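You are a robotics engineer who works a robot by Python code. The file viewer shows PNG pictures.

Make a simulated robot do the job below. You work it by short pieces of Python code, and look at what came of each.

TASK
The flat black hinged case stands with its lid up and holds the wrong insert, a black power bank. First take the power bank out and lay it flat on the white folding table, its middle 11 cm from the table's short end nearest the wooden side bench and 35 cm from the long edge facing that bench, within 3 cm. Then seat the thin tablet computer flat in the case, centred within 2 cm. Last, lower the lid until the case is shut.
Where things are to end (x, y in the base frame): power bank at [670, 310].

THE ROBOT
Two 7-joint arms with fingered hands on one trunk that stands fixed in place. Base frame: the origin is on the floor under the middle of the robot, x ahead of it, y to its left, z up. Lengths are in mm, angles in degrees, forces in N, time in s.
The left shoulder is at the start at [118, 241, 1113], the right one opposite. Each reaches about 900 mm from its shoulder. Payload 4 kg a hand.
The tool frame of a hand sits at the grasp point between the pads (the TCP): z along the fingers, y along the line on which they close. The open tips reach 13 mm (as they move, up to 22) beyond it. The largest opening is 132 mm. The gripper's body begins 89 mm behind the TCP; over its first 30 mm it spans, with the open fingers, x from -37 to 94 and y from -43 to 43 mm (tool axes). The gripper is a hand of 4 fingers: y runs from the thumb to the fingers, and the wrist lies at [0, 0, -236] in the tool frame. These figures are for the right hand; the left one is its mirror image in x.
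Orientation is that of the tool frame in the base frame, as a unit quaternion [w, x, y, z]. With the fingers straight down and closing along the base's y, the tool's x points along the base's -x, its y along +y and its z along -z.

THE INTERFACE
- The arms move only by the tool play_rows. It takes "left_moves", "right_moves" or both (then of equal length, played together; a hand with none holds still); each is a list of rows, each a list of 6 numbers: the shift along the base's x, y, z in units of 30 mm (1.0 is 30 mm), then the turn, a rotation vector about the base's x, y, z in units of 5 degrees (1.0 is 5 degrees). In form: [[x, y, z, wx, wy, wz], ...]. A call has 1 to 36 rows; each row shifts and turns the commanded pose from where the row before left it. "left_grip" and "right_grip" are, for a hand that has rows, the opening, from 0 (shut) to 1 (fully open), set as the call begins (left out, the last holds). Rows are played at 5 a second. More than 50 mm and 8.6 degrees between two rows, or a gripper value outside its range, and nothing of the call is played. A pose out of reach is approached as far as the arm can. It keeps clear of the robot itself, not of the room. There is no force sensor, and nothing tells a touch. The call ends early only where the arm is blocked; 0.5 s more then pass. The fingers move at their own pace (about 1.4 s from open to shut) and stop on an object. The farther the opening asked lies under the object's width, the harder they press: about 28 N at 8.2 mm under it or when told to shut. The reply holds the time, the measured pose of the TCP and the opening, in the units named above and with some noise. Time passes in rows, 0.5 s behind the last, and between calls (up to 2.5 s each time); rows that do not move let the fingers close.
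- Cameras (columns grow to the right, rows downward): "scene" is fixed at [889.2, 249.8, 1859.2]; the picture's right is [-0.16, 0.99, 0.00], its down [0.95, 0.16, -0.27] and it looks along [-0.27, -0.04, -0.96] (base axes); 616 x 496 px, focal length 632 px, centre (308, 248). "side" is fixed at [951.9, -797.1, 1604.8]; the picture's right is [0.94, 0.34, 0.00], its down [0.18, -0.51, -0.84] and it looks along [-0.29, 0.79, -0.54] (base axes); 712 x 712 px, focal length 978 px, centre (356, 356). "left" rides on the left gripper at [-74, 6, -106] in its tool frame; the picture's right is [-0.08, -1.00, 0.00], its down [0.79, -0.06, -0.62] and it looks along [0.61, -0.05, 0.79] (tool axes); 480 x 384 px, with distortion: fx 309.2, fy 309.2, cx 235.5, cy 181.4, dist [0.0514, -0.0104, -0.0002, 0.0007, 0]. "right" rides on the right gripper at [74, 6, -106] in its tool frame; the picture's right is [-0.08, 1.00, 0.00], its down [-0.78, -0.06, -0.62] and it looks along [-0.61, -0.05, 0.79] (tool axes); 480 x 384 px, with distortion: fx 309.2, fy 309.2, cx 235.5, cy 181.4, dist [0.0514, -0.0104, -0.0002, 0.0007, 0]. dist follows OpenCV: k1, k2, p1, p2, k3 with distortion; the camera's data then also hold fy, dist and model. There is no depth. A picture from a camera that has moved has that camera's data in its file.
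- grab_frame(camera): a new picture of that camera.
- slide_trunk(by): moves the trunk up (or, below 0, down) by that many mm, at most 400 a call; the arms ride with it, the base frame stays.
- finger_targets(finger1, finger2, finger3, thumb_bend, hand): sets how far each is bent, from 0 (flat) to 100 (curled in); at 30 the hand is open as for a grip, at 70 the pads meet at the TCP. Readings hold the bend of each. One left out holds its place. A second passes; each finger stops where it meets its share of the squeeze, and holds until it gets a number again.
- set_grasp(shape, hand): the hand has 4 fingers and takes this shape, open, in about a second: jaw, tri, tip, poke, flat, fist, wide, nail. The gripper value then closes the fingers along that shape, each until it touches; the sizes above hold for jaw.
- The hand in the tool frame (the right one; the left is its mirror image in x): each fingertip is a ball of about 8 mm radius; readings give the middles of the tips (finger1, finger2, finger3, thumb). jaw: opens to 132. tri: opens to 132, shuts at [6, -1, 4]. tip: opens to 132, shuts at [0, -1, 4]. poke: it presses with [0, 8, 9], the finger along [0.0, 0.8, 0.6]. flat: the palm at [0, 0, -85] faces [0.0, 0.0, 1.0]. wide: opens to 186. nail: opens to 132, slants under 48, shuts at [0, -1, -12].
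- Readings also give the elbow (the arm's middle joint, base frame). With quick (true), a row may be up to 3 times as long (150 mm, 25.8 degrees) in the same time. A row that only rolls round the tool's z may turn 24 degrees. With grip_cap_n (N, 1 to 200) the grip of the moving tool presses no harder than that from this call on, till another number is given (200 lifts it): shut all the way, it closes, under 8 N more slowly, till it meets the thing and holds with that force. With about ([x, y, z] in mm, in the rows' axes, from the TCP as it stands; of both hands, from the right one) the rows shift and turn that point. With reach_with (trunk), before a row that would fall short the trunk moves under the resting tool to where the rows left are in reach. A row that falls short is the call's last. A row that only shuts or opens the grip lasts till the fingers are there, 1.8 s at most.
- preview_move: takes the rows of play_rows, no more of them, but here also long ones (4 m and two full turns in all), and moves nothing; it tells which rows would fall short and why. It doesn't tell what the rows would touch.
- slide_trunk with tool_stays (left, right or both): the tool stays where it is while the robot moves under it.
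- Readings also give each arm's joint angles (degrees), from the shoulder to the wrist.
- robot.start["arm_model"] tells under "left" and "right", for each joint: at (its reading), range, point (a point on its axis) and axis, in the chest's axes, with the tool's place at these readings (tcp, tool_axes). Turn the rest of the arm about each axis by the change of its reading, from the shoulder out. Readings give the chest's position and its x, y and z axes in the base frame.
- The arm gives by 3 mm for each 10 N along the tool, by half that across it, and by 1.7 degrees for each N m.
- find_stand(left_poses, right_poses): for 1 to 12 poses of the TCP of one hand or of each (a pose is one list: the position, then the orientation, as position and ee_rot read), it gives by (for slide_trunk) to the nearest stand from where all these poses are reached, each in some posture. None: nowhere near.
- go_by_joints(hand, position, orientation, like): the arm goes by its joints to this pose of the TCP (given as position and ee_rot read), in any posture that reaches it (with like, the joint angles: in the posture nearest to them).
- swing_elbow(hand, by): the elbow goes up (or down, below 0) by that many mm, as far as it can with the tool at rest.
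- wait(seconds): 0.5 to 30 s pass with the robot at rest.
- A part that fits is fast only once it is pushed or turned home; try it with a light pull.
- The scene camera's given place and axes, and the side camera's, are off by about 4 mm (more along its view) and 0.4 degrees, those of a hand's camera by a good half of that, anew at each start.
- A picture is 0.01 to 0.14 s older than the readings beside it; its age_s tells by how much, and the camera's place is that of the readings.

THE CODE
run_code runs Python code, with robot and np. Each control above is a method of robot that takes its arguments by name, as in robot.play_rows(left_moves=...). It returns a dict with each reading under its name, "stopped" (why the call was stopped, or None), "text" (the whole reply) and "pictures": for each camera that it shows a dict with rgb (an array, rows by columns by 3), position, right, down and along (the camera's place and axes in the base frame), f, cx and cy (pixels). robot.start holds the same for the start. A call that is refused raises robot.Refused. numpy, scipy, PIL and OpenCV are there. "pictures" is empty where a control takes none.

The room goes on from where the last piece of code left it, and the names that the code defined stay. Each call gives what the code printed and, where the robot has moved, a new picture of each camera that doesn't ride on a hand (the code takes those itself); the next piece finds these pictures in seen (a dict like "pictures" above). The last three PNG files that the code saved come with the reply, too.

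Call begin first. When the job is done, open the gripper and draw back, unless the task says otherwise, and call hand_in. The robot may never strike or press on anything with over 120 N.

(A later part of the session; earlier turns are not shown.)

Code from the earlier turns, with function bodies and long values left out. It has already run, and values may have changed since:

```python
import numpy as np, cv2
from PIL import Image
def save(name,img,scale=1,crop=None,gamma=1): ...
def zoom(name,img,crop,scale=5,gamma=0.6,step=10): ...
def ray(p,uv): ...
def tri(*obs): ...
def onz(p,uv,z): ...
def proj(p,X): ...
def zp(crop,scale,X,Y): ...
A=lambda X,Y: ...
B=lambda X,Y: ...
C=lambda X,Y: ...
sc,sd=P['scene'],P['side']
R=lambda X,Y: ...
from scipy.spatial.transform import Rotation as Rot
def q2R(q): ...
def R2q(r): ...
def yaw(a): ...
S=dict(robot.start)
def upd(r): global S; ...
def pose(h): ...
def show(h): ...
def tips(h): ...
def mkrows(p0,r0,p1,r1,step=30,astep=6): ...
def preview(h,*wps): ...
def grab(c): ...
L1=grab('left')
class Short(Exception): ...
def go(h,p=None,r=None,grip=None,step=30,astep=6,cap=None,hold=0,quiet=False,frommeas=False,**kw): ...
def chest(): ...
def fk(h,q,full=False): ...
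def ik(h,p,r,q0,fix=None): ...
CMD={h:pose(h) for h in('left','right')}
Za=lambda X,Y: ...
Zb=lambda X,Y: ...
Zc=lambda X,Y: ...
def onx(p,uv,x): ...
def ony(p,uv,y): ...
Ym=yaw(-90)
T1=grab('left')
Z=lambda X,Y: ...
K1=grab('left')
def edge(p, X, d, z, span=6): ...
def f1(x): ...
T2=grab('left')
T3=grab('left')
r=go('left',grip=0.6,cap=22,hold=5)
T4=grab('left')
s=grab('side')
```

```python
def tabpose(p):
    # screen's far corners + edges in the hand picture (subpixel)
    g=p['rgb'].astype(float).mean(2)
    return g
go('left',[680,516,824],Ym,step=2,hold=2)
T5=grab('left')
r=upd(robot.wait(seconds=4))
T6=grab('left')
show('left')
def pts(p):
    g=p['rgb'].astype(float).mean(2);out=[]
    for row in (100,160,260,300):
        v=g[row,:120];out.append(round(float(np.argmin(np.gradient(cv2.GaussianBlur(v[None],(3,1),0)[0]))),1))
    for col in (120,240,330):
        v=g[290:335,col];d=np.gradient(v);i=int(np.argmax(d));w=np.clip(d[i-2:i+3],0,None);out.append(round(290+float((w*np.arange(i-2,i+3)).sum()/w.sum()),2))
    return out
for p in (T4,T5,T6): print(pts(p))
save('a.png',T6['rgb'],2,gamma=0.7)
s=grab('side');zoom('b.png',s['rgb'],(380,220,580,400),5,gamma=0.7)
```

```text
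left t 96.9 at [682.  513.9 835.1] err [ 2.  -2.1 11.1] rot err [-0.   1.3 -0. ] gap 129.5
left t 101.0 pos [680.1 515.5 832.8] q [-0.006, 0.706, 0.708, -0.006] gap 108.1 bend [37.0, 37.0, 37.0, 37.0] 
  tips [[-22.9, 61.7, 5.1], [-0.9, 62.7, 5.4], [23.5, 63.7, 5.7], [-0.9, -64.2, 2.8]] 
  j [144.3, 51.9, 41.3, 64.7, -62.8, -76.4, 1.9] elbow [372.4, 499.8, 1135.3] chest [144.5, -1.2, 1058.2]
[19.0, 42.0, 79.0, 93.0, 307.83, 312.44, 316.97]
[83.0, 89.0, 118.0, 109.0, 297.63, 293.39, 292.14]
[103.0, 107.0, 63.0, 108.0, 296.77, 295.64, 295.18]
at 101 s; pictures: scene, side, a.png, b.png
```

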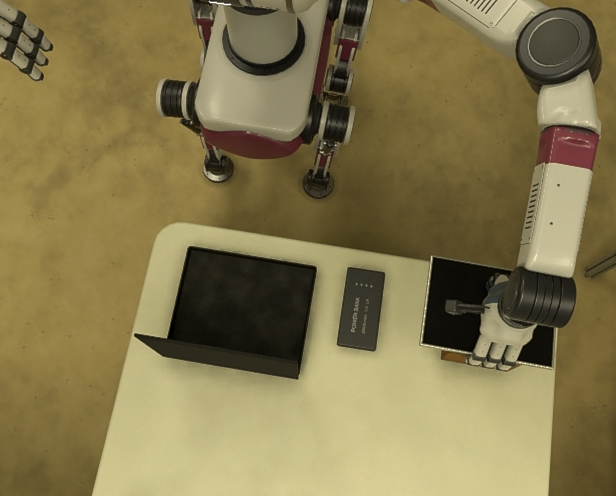

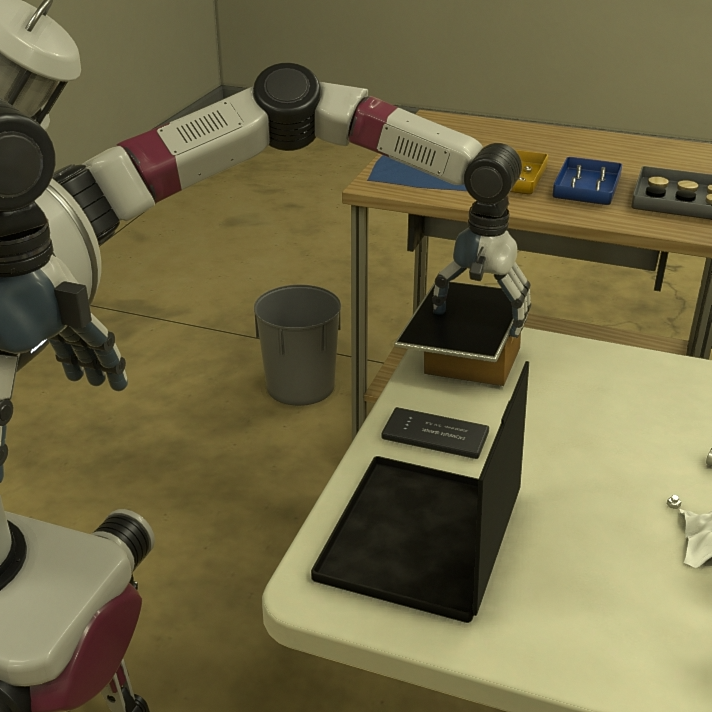

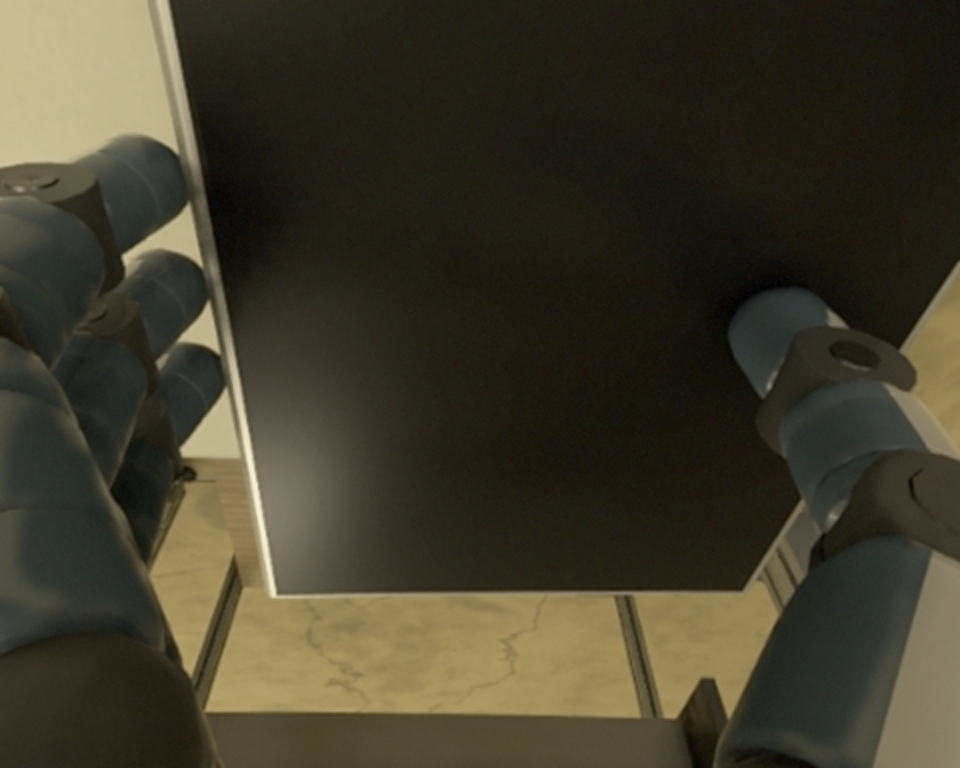

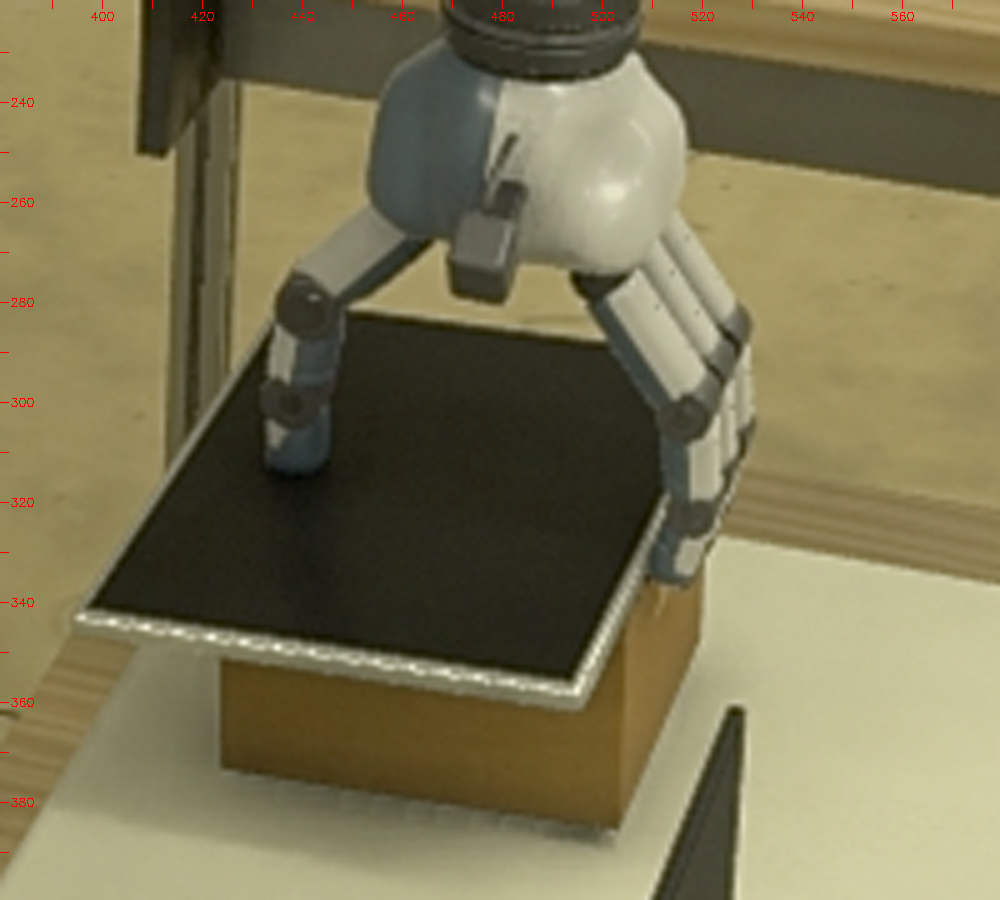

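```python
go('left',[680,516,834],Ym,step=1.5,hold=1)
show('left')
go('left',[682,516,845],Ym,step=2,hold=1)
go('left',[682,516,880],Ym,step=8,hold=1)
show('left')
T7=grab('left');save('a.png',T7['rgb'],2,gamma=0.7)
s=grab('side');zoom('b.png',s['rgb'],(380,220,580,400),5,gamma=0.7)
save('c.png',T5['rgb'],2,gamma=0.7)
```

```text
left t 103.5 at [679.1 516.4 835.9] err [-0.9  0.4  1.9] rot err [0.1 0.1 0.2] gap 111.2
left t 103.5 pos [679.1 516.4 835.9] q [-0.001, 0.706, 0.708, 0.0] gap 111.2 bend [37.0, 36.0, 36.0, 36.0] 
  tips [[-23.1, 62.9, 4.4], [0.1, 63.7, 4.8], [23.0, 63.6, 4.9], [0.1, -64.3, 3.8]] 
  j [145.7, 53.0, 40.9, 66.5, -63.5, -75.5, 2.6] elbow [366.7, 504.5, 1139.0] chest [144.0, 0.0, 1057.2]
left t 105.0 at [680.9 516.3 847.3] err [-1.1  0.3  2.3] rot err [0.1 0.1 0.2] gap 111.2
left t 106.4 at [679.7 515.2 880.9] err [-2.3 -0.8  0.9] rot err [0.1 0.1 0.2] gap 111.2
left t 106.4 pos [679.7 515.2 880.9] q [-0.001, 0.706, 0.708, 0.0] gap 111.2 bend [37.0, 36.0, 36.0, 36.0] 
  tips [[-23.1, 62.9, 4.4], [0.1, 63.7, 4.8], [23.0, 63.6, 4.9], [0.1, -64.3, 3.8]] 
  j [148.8, 52.4, 42.7, 64.8, -63.6, -81.1, 2.2] elbow [365.4, 497.4, 1151.1] chest [143.5, -0.2, 1058.3]
at 106 s; pictures: scene, side, a.png, b.png, c.png
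```

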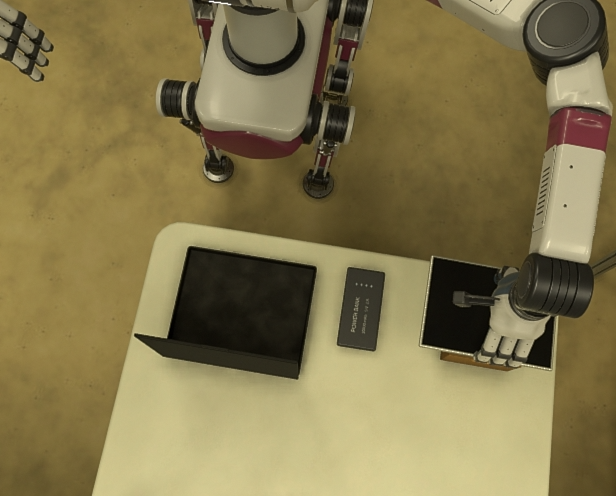

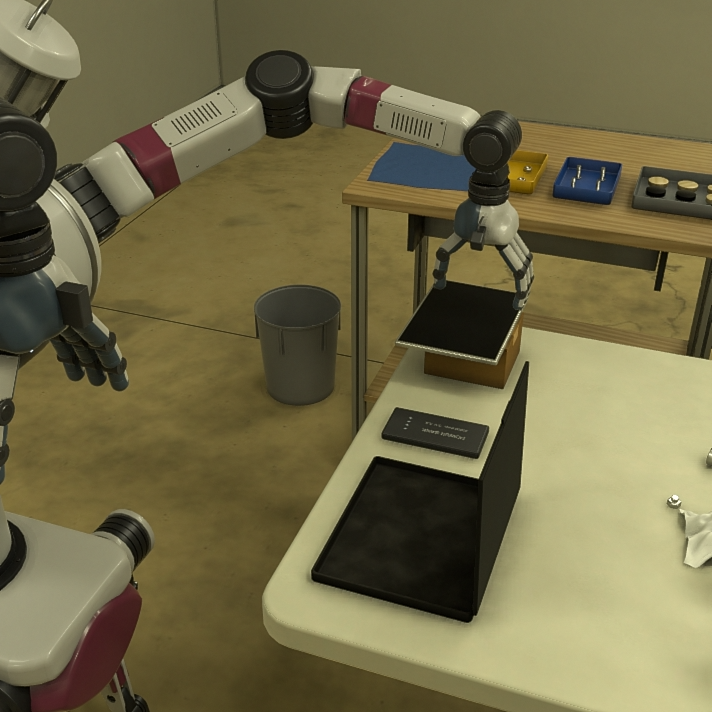

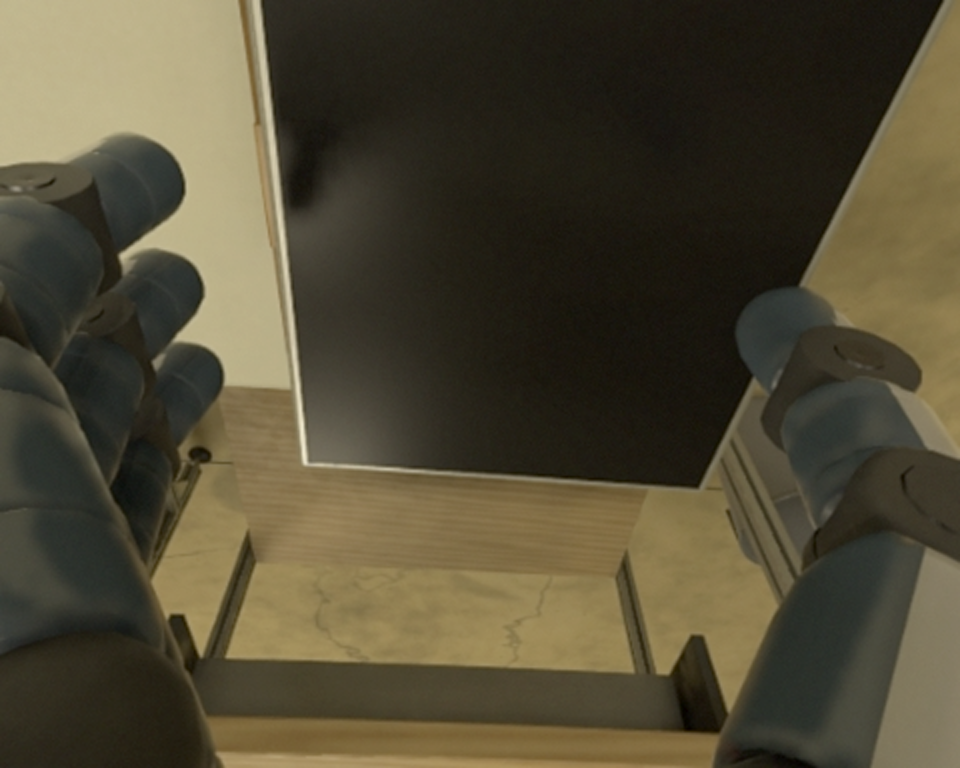

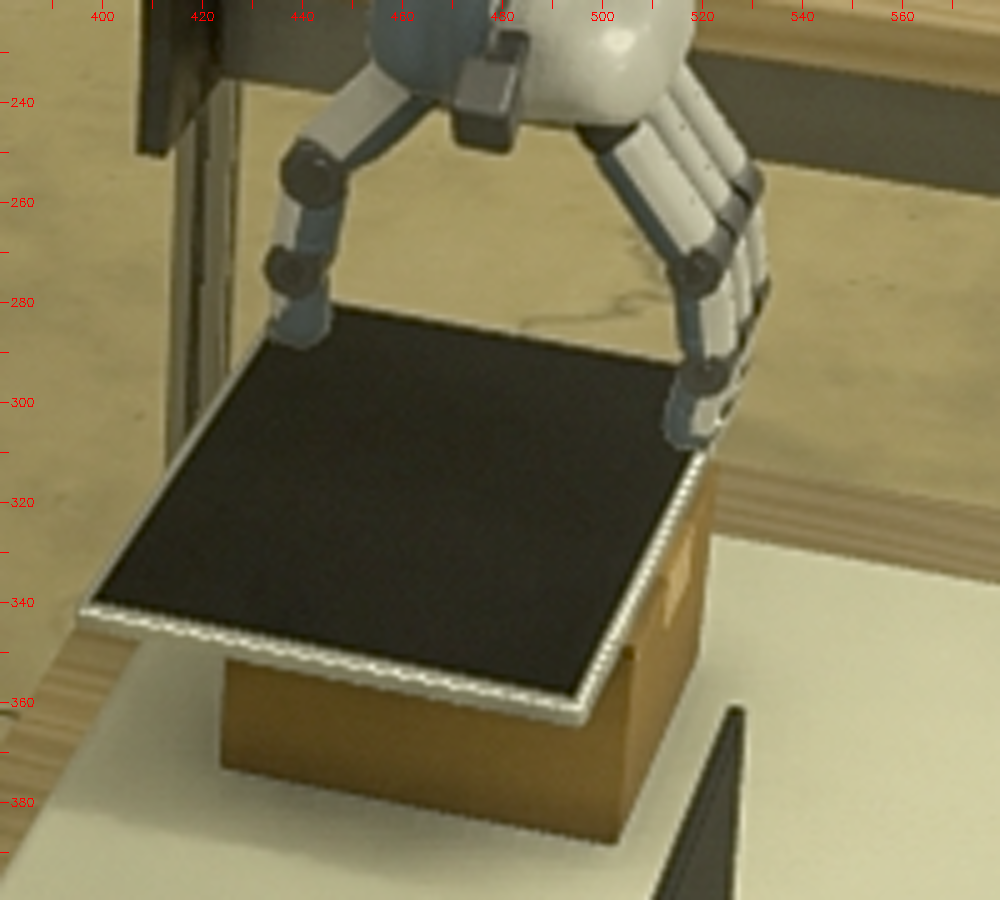

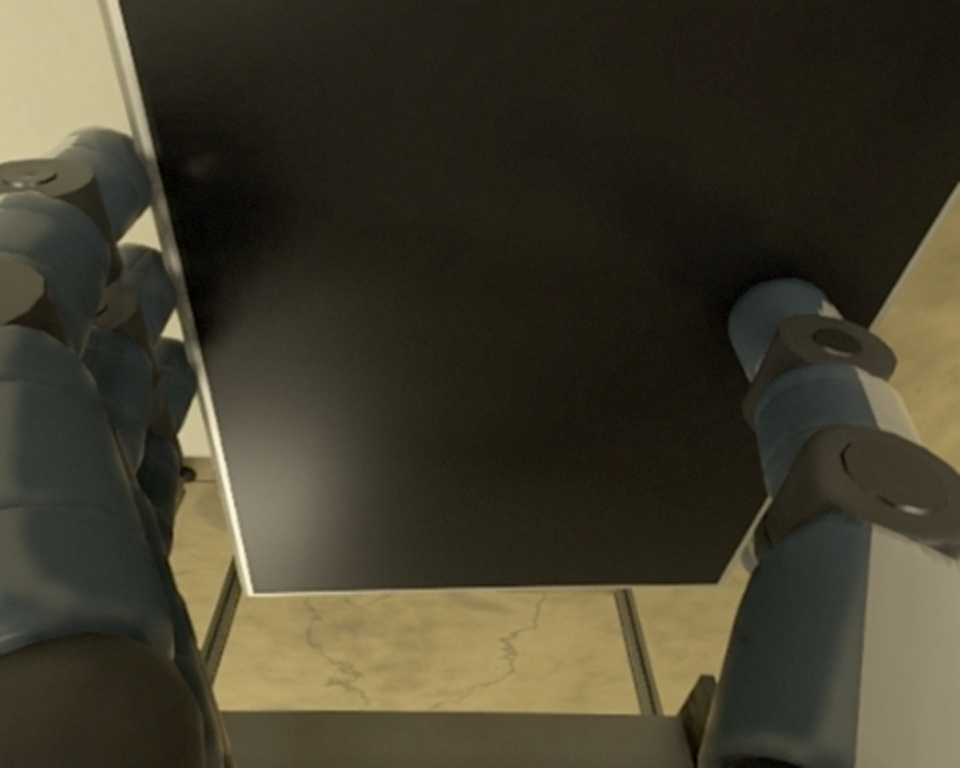

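```python
print('screen corners',[onz(T7,R(*u),824.5) for u in [(260,0),(940,0),(700,487),(308,463)]])
Z2=lambda X,Y: zp((380,220),5,X,Y)
print('box now',[onz(s,Z2(*u),743.5) for u in [(221,767),(616,844),(700,655)]])
print('box before',[onz(sd,C(*u),743.5) for u in [(225,625),(703,716),(797,487)]])
print('box by hand cam before',onz(K1,R(343,625),741.5),onz(K1,R(517,629),741.5))
def ori(fingers_up=True,pitch=0,yw=0):
    # tool z along +x, pitched down by pitch, yawed by yw
    M=np.array([[0,1,0],[0,0,1],[1,0,0]]).T if fingers_up else np.array([[0,-1,0],[0,0,-1],[1,0,0]]).T
    return Rot.from_euler('z',yw,degrees=True)*Rot.from_euler('y',pitch,degrees=True)*Rot.from_matrix(M)
for up in (True,False):
    for yw in (0,-20):
        for pitch in (0,15):
            o=ori(up,pitch,yw)
            res=[robot.find_stand(left_poses=[list(p)+R2q(o)])['by'] for p in ([600,516,820],[520,516,820],[600,100,830],[590,100,780],[530,100,800])]
            allr=robot.find_stand(left_poses=[list(p)+R2q(o) for p in ([600,516,820],[520,516,820],[600,100,830],[590,100,780],[530,100,800])])['by']
            print(up,yw,pitch,res,allr)
```

```text
screen corners [array([731.5, 467.6, 824.5]), array([580.4, 456.8, 824.5]), array([582.4, 620.9, 824.5]), array([733.9, 619.6, 824.5])]
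box now [array([613.1, 462. , 743.5]), array([741.1, 462. , 743.5]), array([743. , 580. , 743.5])]
box before [array([618.7, 461.7, 743.5]), array([747.3, 462.7, 743.5]), array([747.5, 581. , 743.5])]
box by hand cam before [742.4 458.1 741.5] [613.7 455.3 741.5]
True 0 0 [0.0, 0.0, 0.0, 0.0, 0.0] 0.0
True 0 15 [0.0, 0.0, 0.0, 0.0, 0.0] 0.0
True -20 0 [0.0, 0.0, 0.0, 0.0, 0.0] 0.0
True -20 15 [0.0, 0.0, 0.0, 0.0, 100.0] 100.0
False 0 0 [0.0, 0.0, 0.0, 0.0, 0.0] 0.0
False 0 15 [0.0, 0.0, 0.0, 0.0, 0.0] 0.0
False -20 0 [0.0, 0.0, 0.0, 0.0, 0.0] 0.0
False -20 15 [0.0, 0.0, 0.0, 0.0, 100.0] 100.0
at 106 s; pictures: scene, side
```

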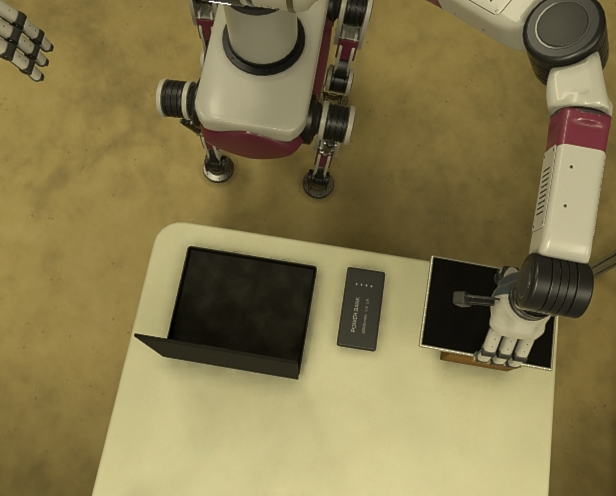

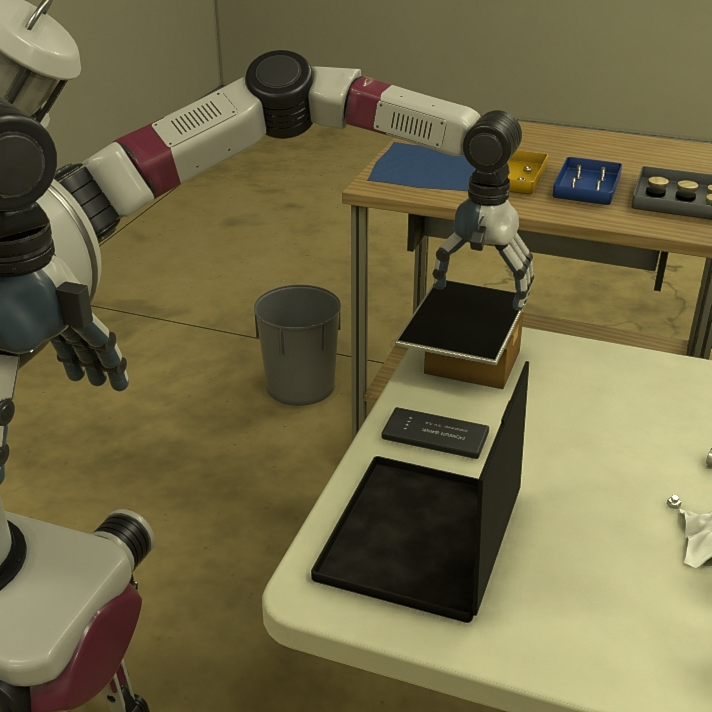

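```python
go('left',[640,420,900],Ym)
go('left',[600,250,930],Ym)
r=upd(robot.set_grasp(shape='jaw',hand='left'))
ims=[]
def snap():
    s=grab('side');c=proj(s,pose('left')[0]).astype(int)
    a=s['rgb'][c[1]-100:c[1]+35,c[0]-75:c[0]+75]
    ims.append(cv2.resize((255*(a/255.)**0.7).astype(np.uint8),None,fx=3,fy=3,interpolation=cv2.INTER_CUBIC))
    return s,c
KIN=[]
for f,t in [(30,30),(45,45),(60,60),(70,70),(80,50),(90,35),(100,30),(60,30),(50,80),(40,90),(30,100)]:
    r=upd(robot.finger_targets(finger1=f,finger2=f,finger3=f,thumb_bend=t,hand='left'))
    r=upd(robot.wait(seconds=0.8))
    print(f,t,S['left_bend'],S['left_fingertips'][1],S['left_fingertips'][3],S['left_finger_gap'])
    KIN.append((f,t,snap(),pose('left')))
ims.append(np.zeros_like(ims[0]))
Image.fromarray(np.vstack([np.hstack(ims[0:3]),np.hstack(ims[3:6])])).save('a.png')
Image.fromarray(np.vstack([np.hstack(ims[6:9]),np.hstack(ims[9:12])])).save('b.png')
r=upd(robot.set_grasp(shape='jaw',hand='left'))
```

```text
left t 107.8 at [640.  420.8 900.5] err [0.  0.8 0.5] rot err [0.1 0.1 0.2] gap 111.2
left t 110.2 at [599.6 250.1 933.6] err [-0.4  0.1  3.6] rot err [0.1 0.1 0.2] gap 111.2
30 30 [30.0, 30.0, 30.0, 30.0] [0.2, 73.4, 5.3] [-0.7, -75.5, 2.3] 136.1
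45 45 [45.0, 45.0, 44.0, 40.0] [-0.2, 49.7, 4.4] [-0.8, -57.7, 4.8] 95.6
60 60 [60.0, 60.0, 60.0, 60.0] [0.0, 24.6, 4.5] [-0.3, -25.8, 2.7] 40.9
70 70 [70.0, 70.0, 70.0, 70.0] [-0.2, 8.1, 4.9] [0.9, -9.7, 2.7] 13.9
80 50 [80.0, 80.0, 80.0, 50.0] [-0.1, -7.8, -9.2] [-0.6, -41.8, 4.1] 27.9
90 35 [90.0, 90.0, 90.0, 33.0] [0.1, -17.7, -26.8] [-0.8, -65.8, 3.9] 45.8
100 30 [100.0, 100.0, 100.0, 19.0] [-0.1, -22.3, -44.0] [0.7, -75.1, 3.5] 60.2
60 30 [71.0, 71.0, 71.0, 31.0] [0.4, 12.0, -4.7] [0.4, -78.2, 1.6] 79.4
50 80 [50.0, 50.0, 50.0, 80.0] [-0.1, 40.2, 5.3] [0.2, 7.0, -6.2] 27.5
40 90 [40.0, 40.0, 40.0, 89.0] [-0.3, 56.8, 5.3] [-0.2, 18.4, -17.9] 35.8
30 100 [29.0, 30.0, 30.0, 100.0] [0.3, 74.3, 4.9] [0.3, 25.3, -37.0] 52.7
at 134 s; pictures: scene, side, a.png, b.png
```

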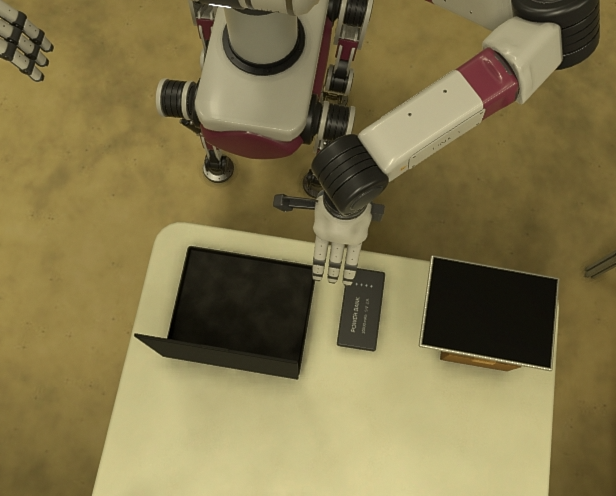

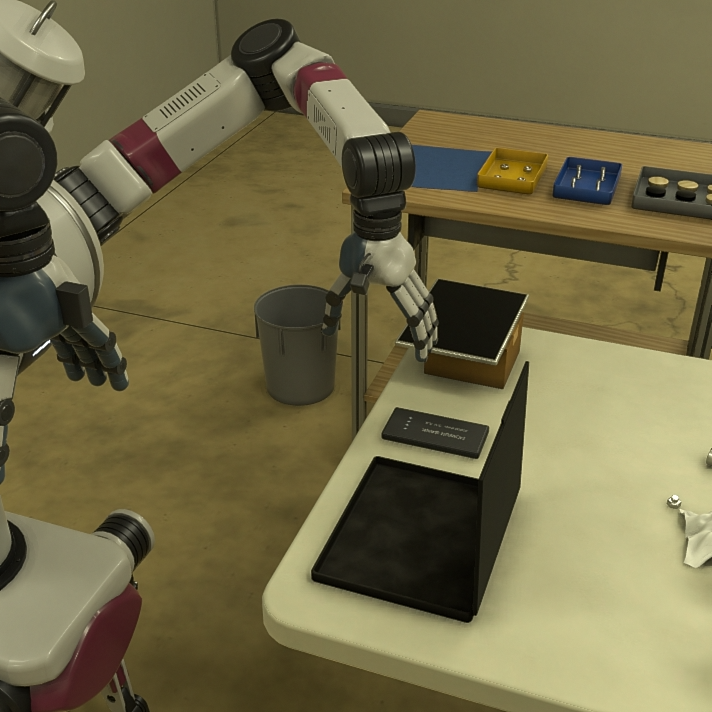

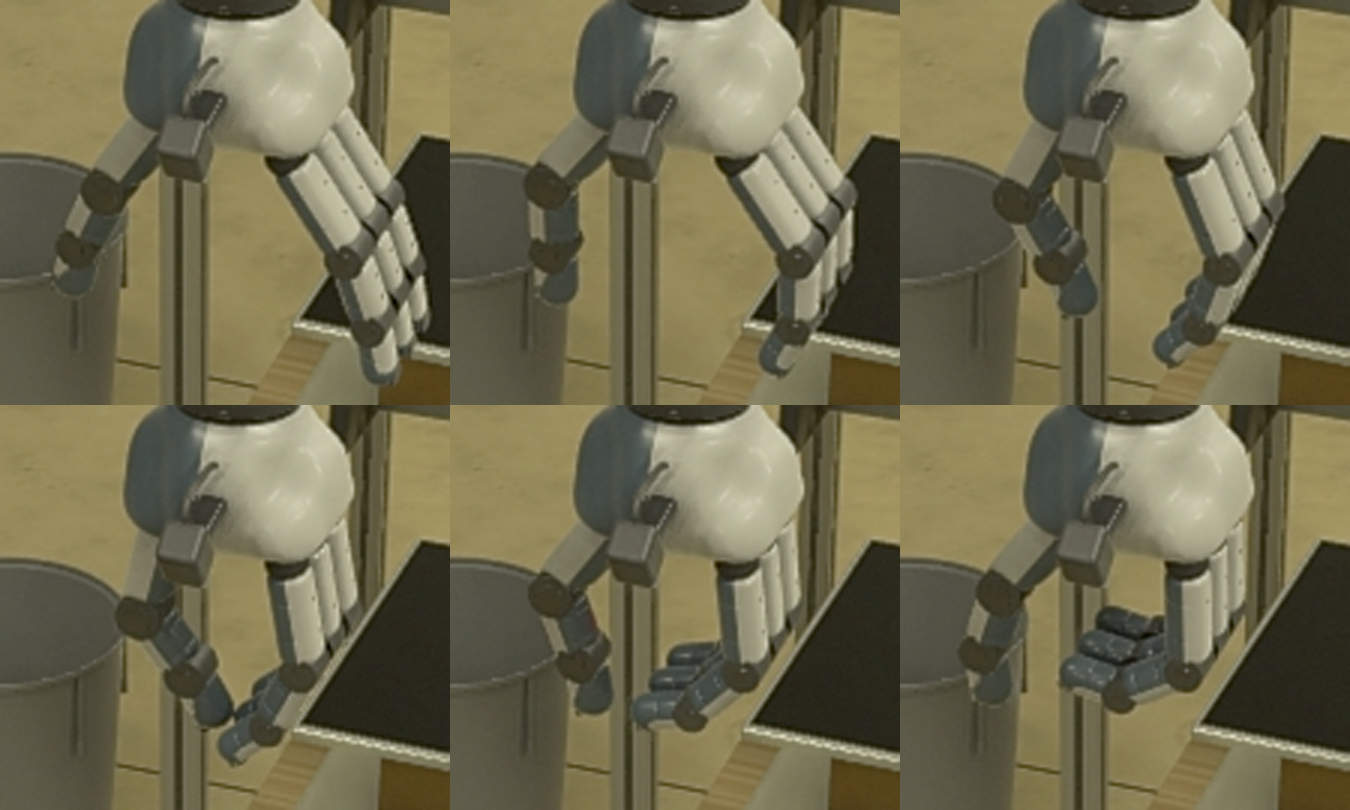

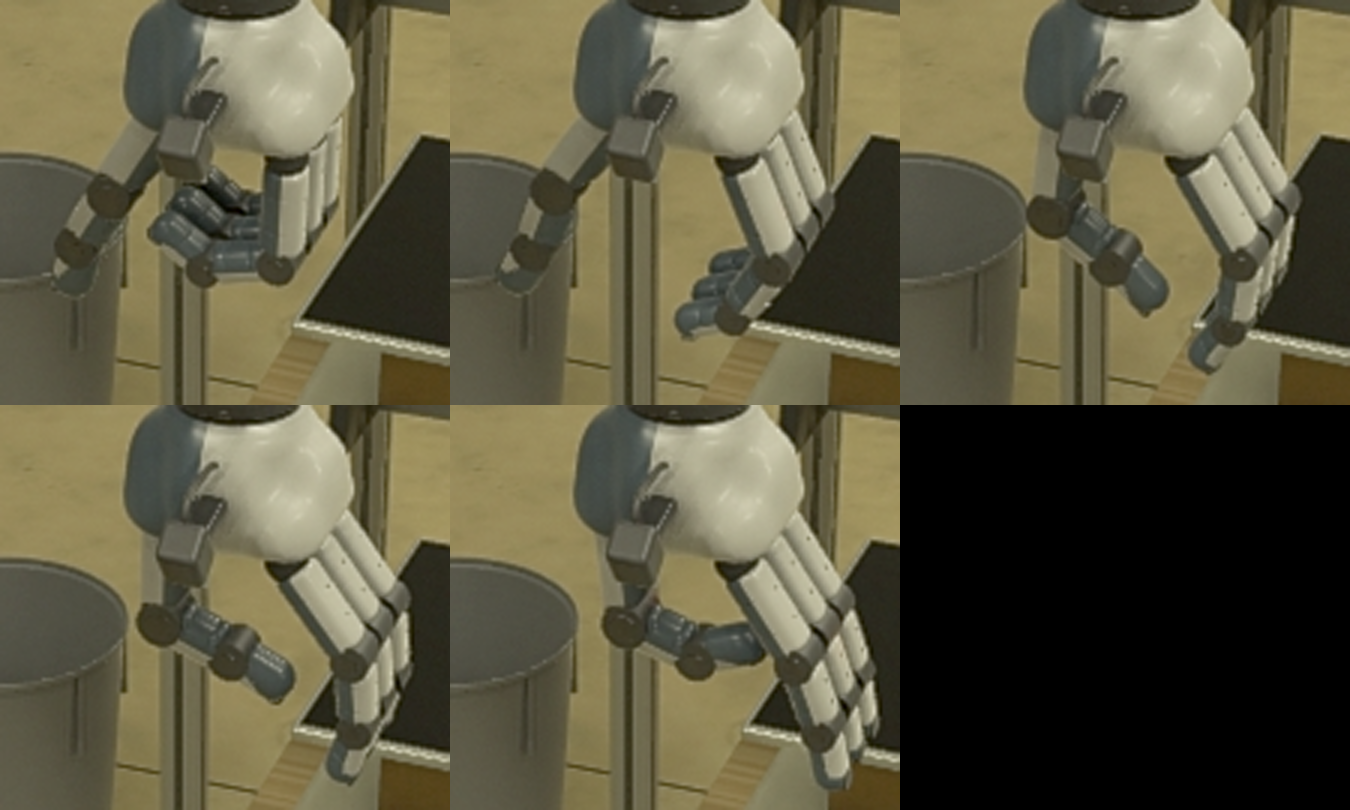

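```python
rng=np.random.default_rng(0)
for up in (True,False):
    print('fingers up' if up else 'fingers under')
    for p,pitch in (([600,516,820],0),([520,516,820],0),([600,100,830],0),([590,100,800],15),([540,100,800],0)):
        sols=[]
        for j3 in (30,60,90,120):
            best=None
            for q0_ in ([60,40,j3,120,-60,0,0],[60,40,j3,120,-90,-60,90],[0,40,j3,120,-90,-60,-90],[60,40,j3,120,60,60,-90]):
                q,e=ik('left',p,ori(up,pitch),np.array(q0_,float),(2,j3))
                if e<0.5 and abs(q[2]-j3)<1 and q[5]<0:
                    best=q;break
            if best is not None: print('  ',p,pitch,np.round(best),np.round(fk('left',best,True)[2][3]))
```

```text
fingers up
   [590, 100, 800] 15 [ 134.   -2.   30.  136. -162. -107.  160.] [ 499.  213. 1125.]
fingers under
   [600, 516, 820] 0 [141. 107.  30. 115.  99. -34. -29.] [100. 574. 988.]
   [600, 516, 820] 0 [101.  98.  60. 115. 104. -47. -25.] [ 141.  584. 1037.]
   [600, 516, 820] 0 [ 68.  97.  90. 115. 105. -51. -23.] [ 158.  585. 1053.]
   [600, 516, 820] 0 [ 35.  98. 120. 115. 107. -56. -22.] [ 177.  584. 1069.]
   [520, 516, 820] 0 [ 93. 108.  60. 122.  94. -52. -21.] [  88.  576. 1064.]
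   [520, 516, 820] 0 [ 54. 105.  90. 122.  99. -64. -19.] [ 139.  580. 1096.]
   [520, 516, 820] 0 [ 16. 108. 120. 122. 104. -75. -17.] [ 195.  576. 1120.]
   [600, 100, 830] 0 [  99.   29.   60.  132.  147. -112.  -73.] [457. 386. 934.]
   [600, 100, 830] 0 [ 69.  36.  90. 132. 132. -94. -94.] [365. 418. 829.]
   [600, 100, 830] 0 [  40.   29.  120.  132.  125.  -73. -111.] [252. 386. 746.]
   [590, 100, 800] 15 [ 134.   -2.   30.  136. -162. -107.  -20.] [ 499.  213. 1125.]
   [590, 100, 800] 15 [ 74.  36.  90. 136. 151. -99. -95.] [381. 417. 843.]
   [590, 100, 800] 15 [  43.   29.  120.  136.  142.  -83. -118.] [269. 383. 750.]
   [540, 100, 800] 0 [ 56.  36.  90. 134. 119. -94. -97.] [310. 418. 788.]
   [540, 100, 800] 0 [  26.   29.  120.  134.  112.  -69. -109.] [179. 385. 733.]
at 134 s; pictures: none, as the robot has not moved
```

```python
show('left')
OA=ori(True,0);OB=ori(False,0)
def roll(o,a): return o*Rot.from_euler('z',a,degrees=True)
for sg in (1,-1):
    print(sg)
    preview('left',([560,480,920],Ym),([520,500,900],ori(True,45)),([480,516,880],OA),([480,516,880],roll(OA,90*sg)),([480,516,880],roll(OA,179.9*sg)),
        ([520,516,820],OB),([600,516,820],OB),([600,516,870],OB),([600,300,870],OB),([600,100,870],OB),([595,100,775],ori(False,15)),([540,100,800],ori(False,10)))
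```

```text
left t 134.3 pos [599.7 250.1 933.3] q [-0.001, 0.706, 0.708, 0.0] gap 129.4 bend [32.0, 32.0, 32.0, 33.0] 
  tips [[-22.4, 69.6, 5.5], [-0.1, 70.2, 5.5], [23.3, 71.0, 5.9], [-0.5, -70.7, 4.8]] 
  j [158.6, 45.2, 55.0, 104.6, -63.2, -81.0, 48.4] elbow [370.6, 467.0, 1205.4] chest [147.3, -0.7, 1054.7]
1
left hand would fall short: row 16, 17, 18, 19, 20, 21 (row 16: joint 1, 5 at its end (1 is at the shoulder); short by 81.0 mm and 0.0 degrees; another posture of the arm reaches the last pose; with reach_with the robot looks for a place from which the rows are in reach)
left fingertips at the last pose, as now bent (base frame): [[533.0, 124.0, 728.0], [533.0, 101.0, 728.0], [533.0, 78.0, 727.0], [557.0, 100.0, 867.0]]
-1
every row is in reach
left fingertips at the last pose, as now bent (base frame): [[533.0, 124.0, 728.0], [533.0, 101.0, 728.0], [533.0, 78.0, 727.0], [557.0, 100.0, 867.0]]
at 134 s; pictures: scene, side
```

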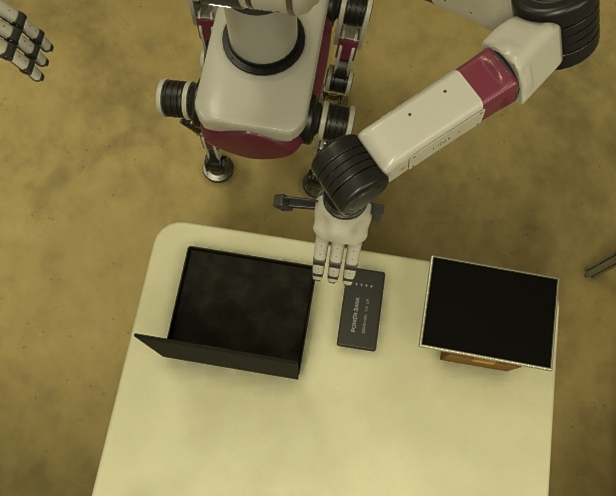

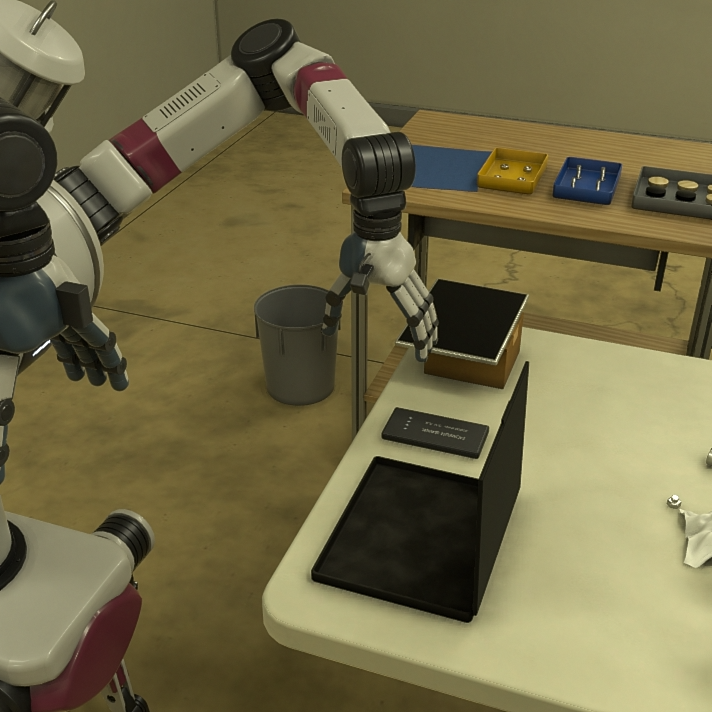

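```python
CMD['left']=(np.array([600,250,930.]),Ym)
go('left',[560,480,920],Ym,grip=0.35)
go('left',[520,500,900],ori(True,45))
go('left',[480,516,880],OA);show('left')
go('left',[480,516,880],roll(OA,-90),astep=8)
go('left',[480,516,880],OB,astep=8)
go('left',[530,516,820.5],OB,step=15,hold=2);show('left')
U1=grab('left');save('a.png',U1['rgb'],2,gamma=0.7)
```

```text
left t 136.7 at [557.6 479.5 922.8] err [-2.4 -0.5  2.8] rot err [0.  0.  0.2] gap 45.0
left t 138.8 at [519.9 499.7 900.7] err [-0.1 -0.3  0.7] rot err [ 0.2  0.1 -0. ] gap 46.0
left t 140.9 at [478.9 515.5 881.7] err [-1.1 -0.5  1.7] rot err [ 0.3 -0.1 -0.2] gap 46.0
left t 140.9 pos [478.9 515.5 881.7] q [0.5, 0.502, 0.497, 0.501] gap 46.0 bend [56.0, 56.0, 56.0, 56.0] 
  tips [[-23.4, 31.5, 5.2], [-0.2, 30.8, 5.3], [23.1, 30.5, 4.1], [0.1, -31.4, 3.9]] 
  j [124.5, 134.0, 52.4, 130.4, -107.8, 19.4, -8.2] elbow [-55.0, 504.2, 997.9] chest [144.4, 0.7, 1058.2]
left t 143.8 at [479.4 516.4 880.7] err [-0.6  0.4  0.7] rot err [ 0.1  0.1 -0.2] gap 46.0
left t 146.7 at [478.4 517.5 881.8] err [-1.6  1.5  1.8] rot err [0.2 0.  0.2] gap 46.0
left t 148.4 at [529.5 516.9 824.1] err [-0.5  0.9  3.6] rot err [ 0.3 -0.   0.1] gap 46.0
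left t 148.4 pos [529.5 516.9 824.1] q [0.502, -0.499, 0.501, -0.498] gap 46.0 bend [56.0, 56.0, 56.0, 56.0] 
  tips [[-23.4, 31.5, 5.2], [-0.2, 30.8, 5.3], [23.1, 30.5, 4.1], [0.1, -31.4, 3.9]] 
  j [111.7, 110.3, 47.3, 120.9, -87.6, 44.0, 157.3] elbow [63.5, 569.9, 1039.2] chest [144.0, 0.8, 1058.5]
at 148 s; pictures: scene, side, a.png
```

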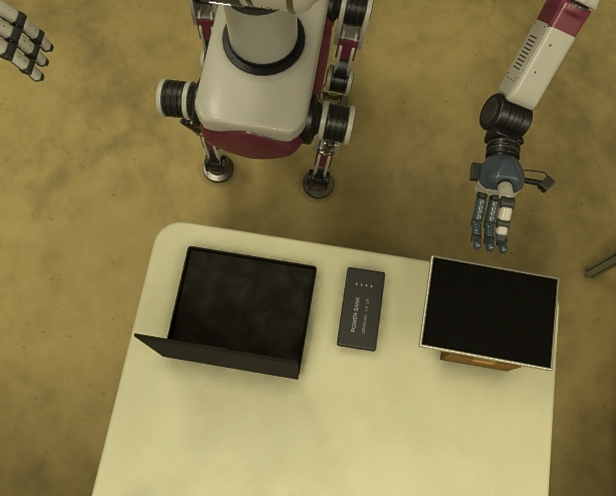

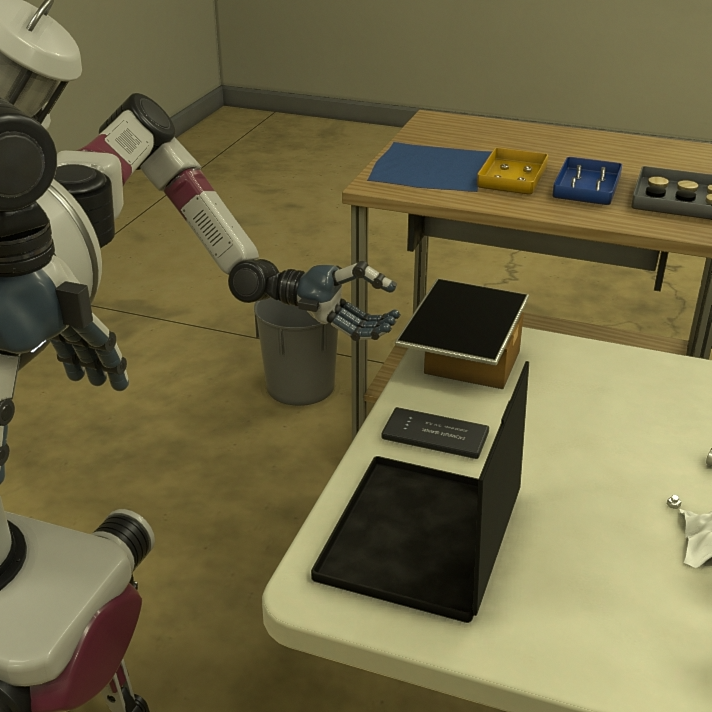

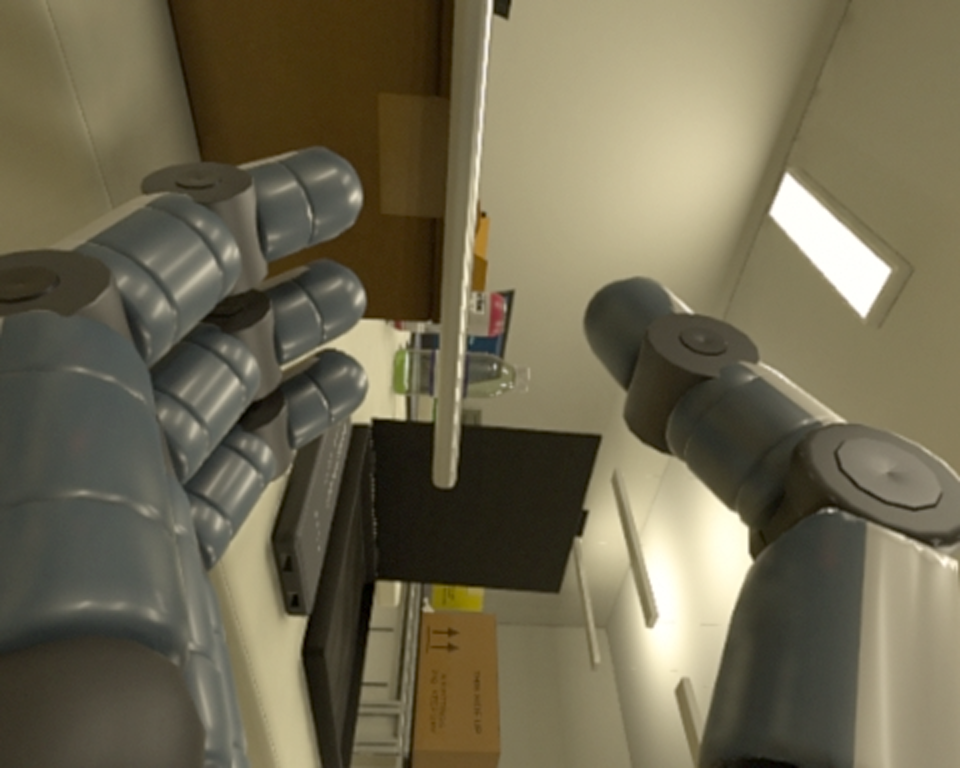

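```python
print([onx(U1,R(*u),578.5) for u in [(454,10),(490,10),(444,240),(475,240),(433,480),(457,480),(445,488)]])
sc2=grab('scene');sd2=grab('side')
zoom('a.png',sc2['rgb'],(400,240,580,390),6)
# offsets of the scene camera against the hand camera, from the tablet as it lay at first
print('first',[onz(sc,zp((400,250),6,*u),824.5) for u in [(190,127),(938,250),(905,788),(131,656)]])
```

```text
[array([578.5, 566.1, 815. ]), array([578.5, 566.7, 822.9]), array([578.5, 511. , 815.2]), array([578.5, 511.6, 823.8]), array([578.5, 411.9, 815.6]), array([578.5, 412.5, 824.6]), array([578.5, 407.7, 820.3])]
first [array([604.1, 413. , 824.5]), array([605.2, 622.2, 824.5]), array([754.1, 621.9, 824.5]), array([753.1, 413.5, 824.5])]
at 148 s; pictures: a.png
```

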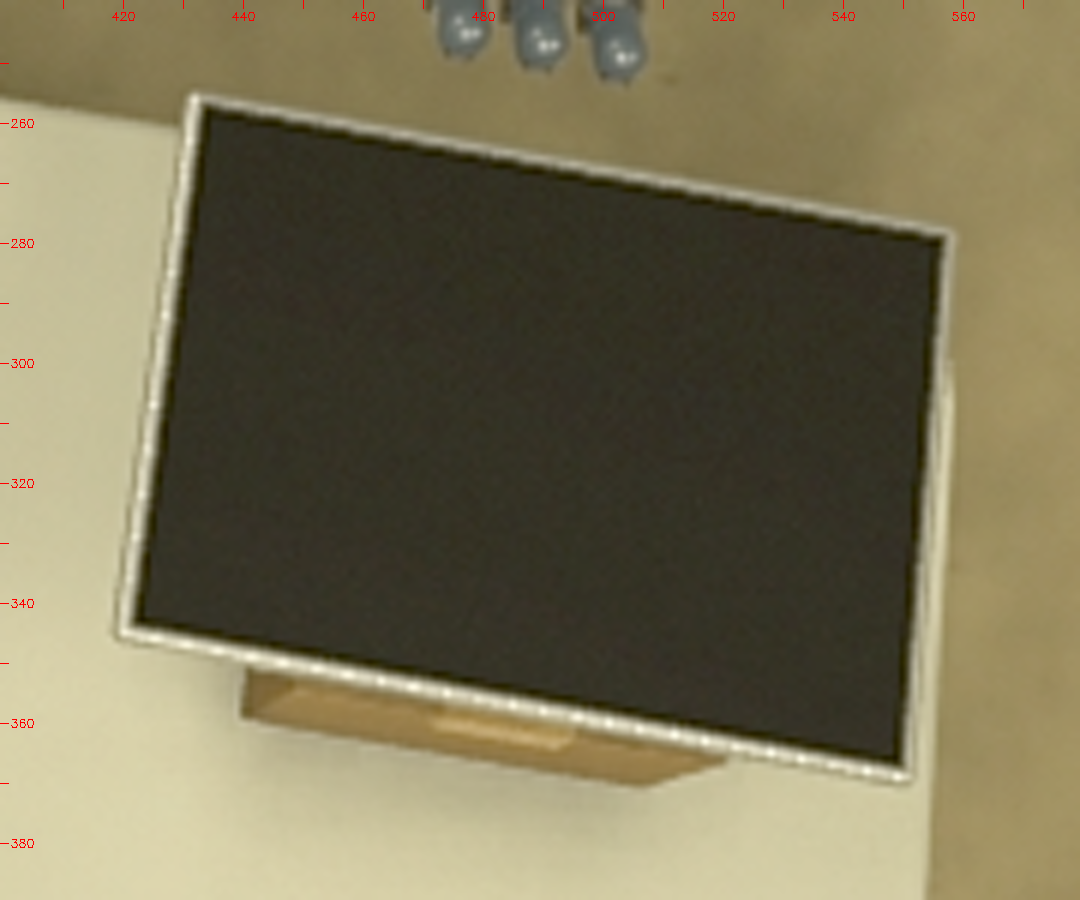

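```python
print('now',[onz(sc2,zp((400,240),6,*u),824.5) for u in [(205,105),(943,238),(901,765),(135,621)]])
OBy=ori(False,0,-0.6)
go('left',[560,516,817.5],OBy,step=10,grip=0.25,hold=1)
go('left',[590,516,817.5],OBy,step=6,hold=2);print(tips('left'))
go('left',grip=0.0,cap=15,hold=4);show('left');print(tips('left'))
U2=grab('left');save('a.png',U2['rgb'],2,gamma=0.7)
s=grab('side');zoom('b.png',s['rgb'],(330,230,560,400),4,gamma=0.7)
```

```text
now [array([579.6, 414.5, 824.5]), array([584.3, 622.4, 824.5]), array([732.2, 619.5, 824.5]), array([727.4, 411.7, 824.5])]
left t 149.7 at [561.3 515.8 819.8] err [ 1.3 -0.2  2.3] rot err [ 0.3 -0.2  0.2] gap 30.9
left t 151.2 at [588.9 517.9 819.8] err [-1.1  1.9  2.3] rot err [ 0.3 -0.2  0.2] gap 31.5
[[595.1 540.6 795.2]
 [593.4 517.7 794.8]
 [593.9 495.3 794.3]
 [593.  517.4 844.5]]
left t 153.8 at [589.4 516.2 818.8] err [-0.6  0.2  1.3] rot err [0.2 0.1 0.3] gap 2.7
left t 153.8 pos [589.4 516.2 818.8] q [0.499, -0.498, 0.502, -0.5] gap 2.7 bend [69.0, 69.0, 69.0, 69.0] 
  tips [[-23.4, 10.6, 5.4], [0.1, 10.0, 5.1], [23.1, 10.3, 4.8], [0.3, -11.6, 3.1]] 
  j [115.2, 100.5, 46.8, 114.9, -79.6, 44.1, 155.2] elbow [121.2, 581.9, 1028.6] chest [144.3, 0.9, 1058.4]
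[[594.9 539.6 808.3]
 [594.5 516.1 808.8]
 [594.1 493.1 808.4]
 [592.5 515.8 830.4]]
at 154 s; pictures: scene, side, a.png, b.png
```

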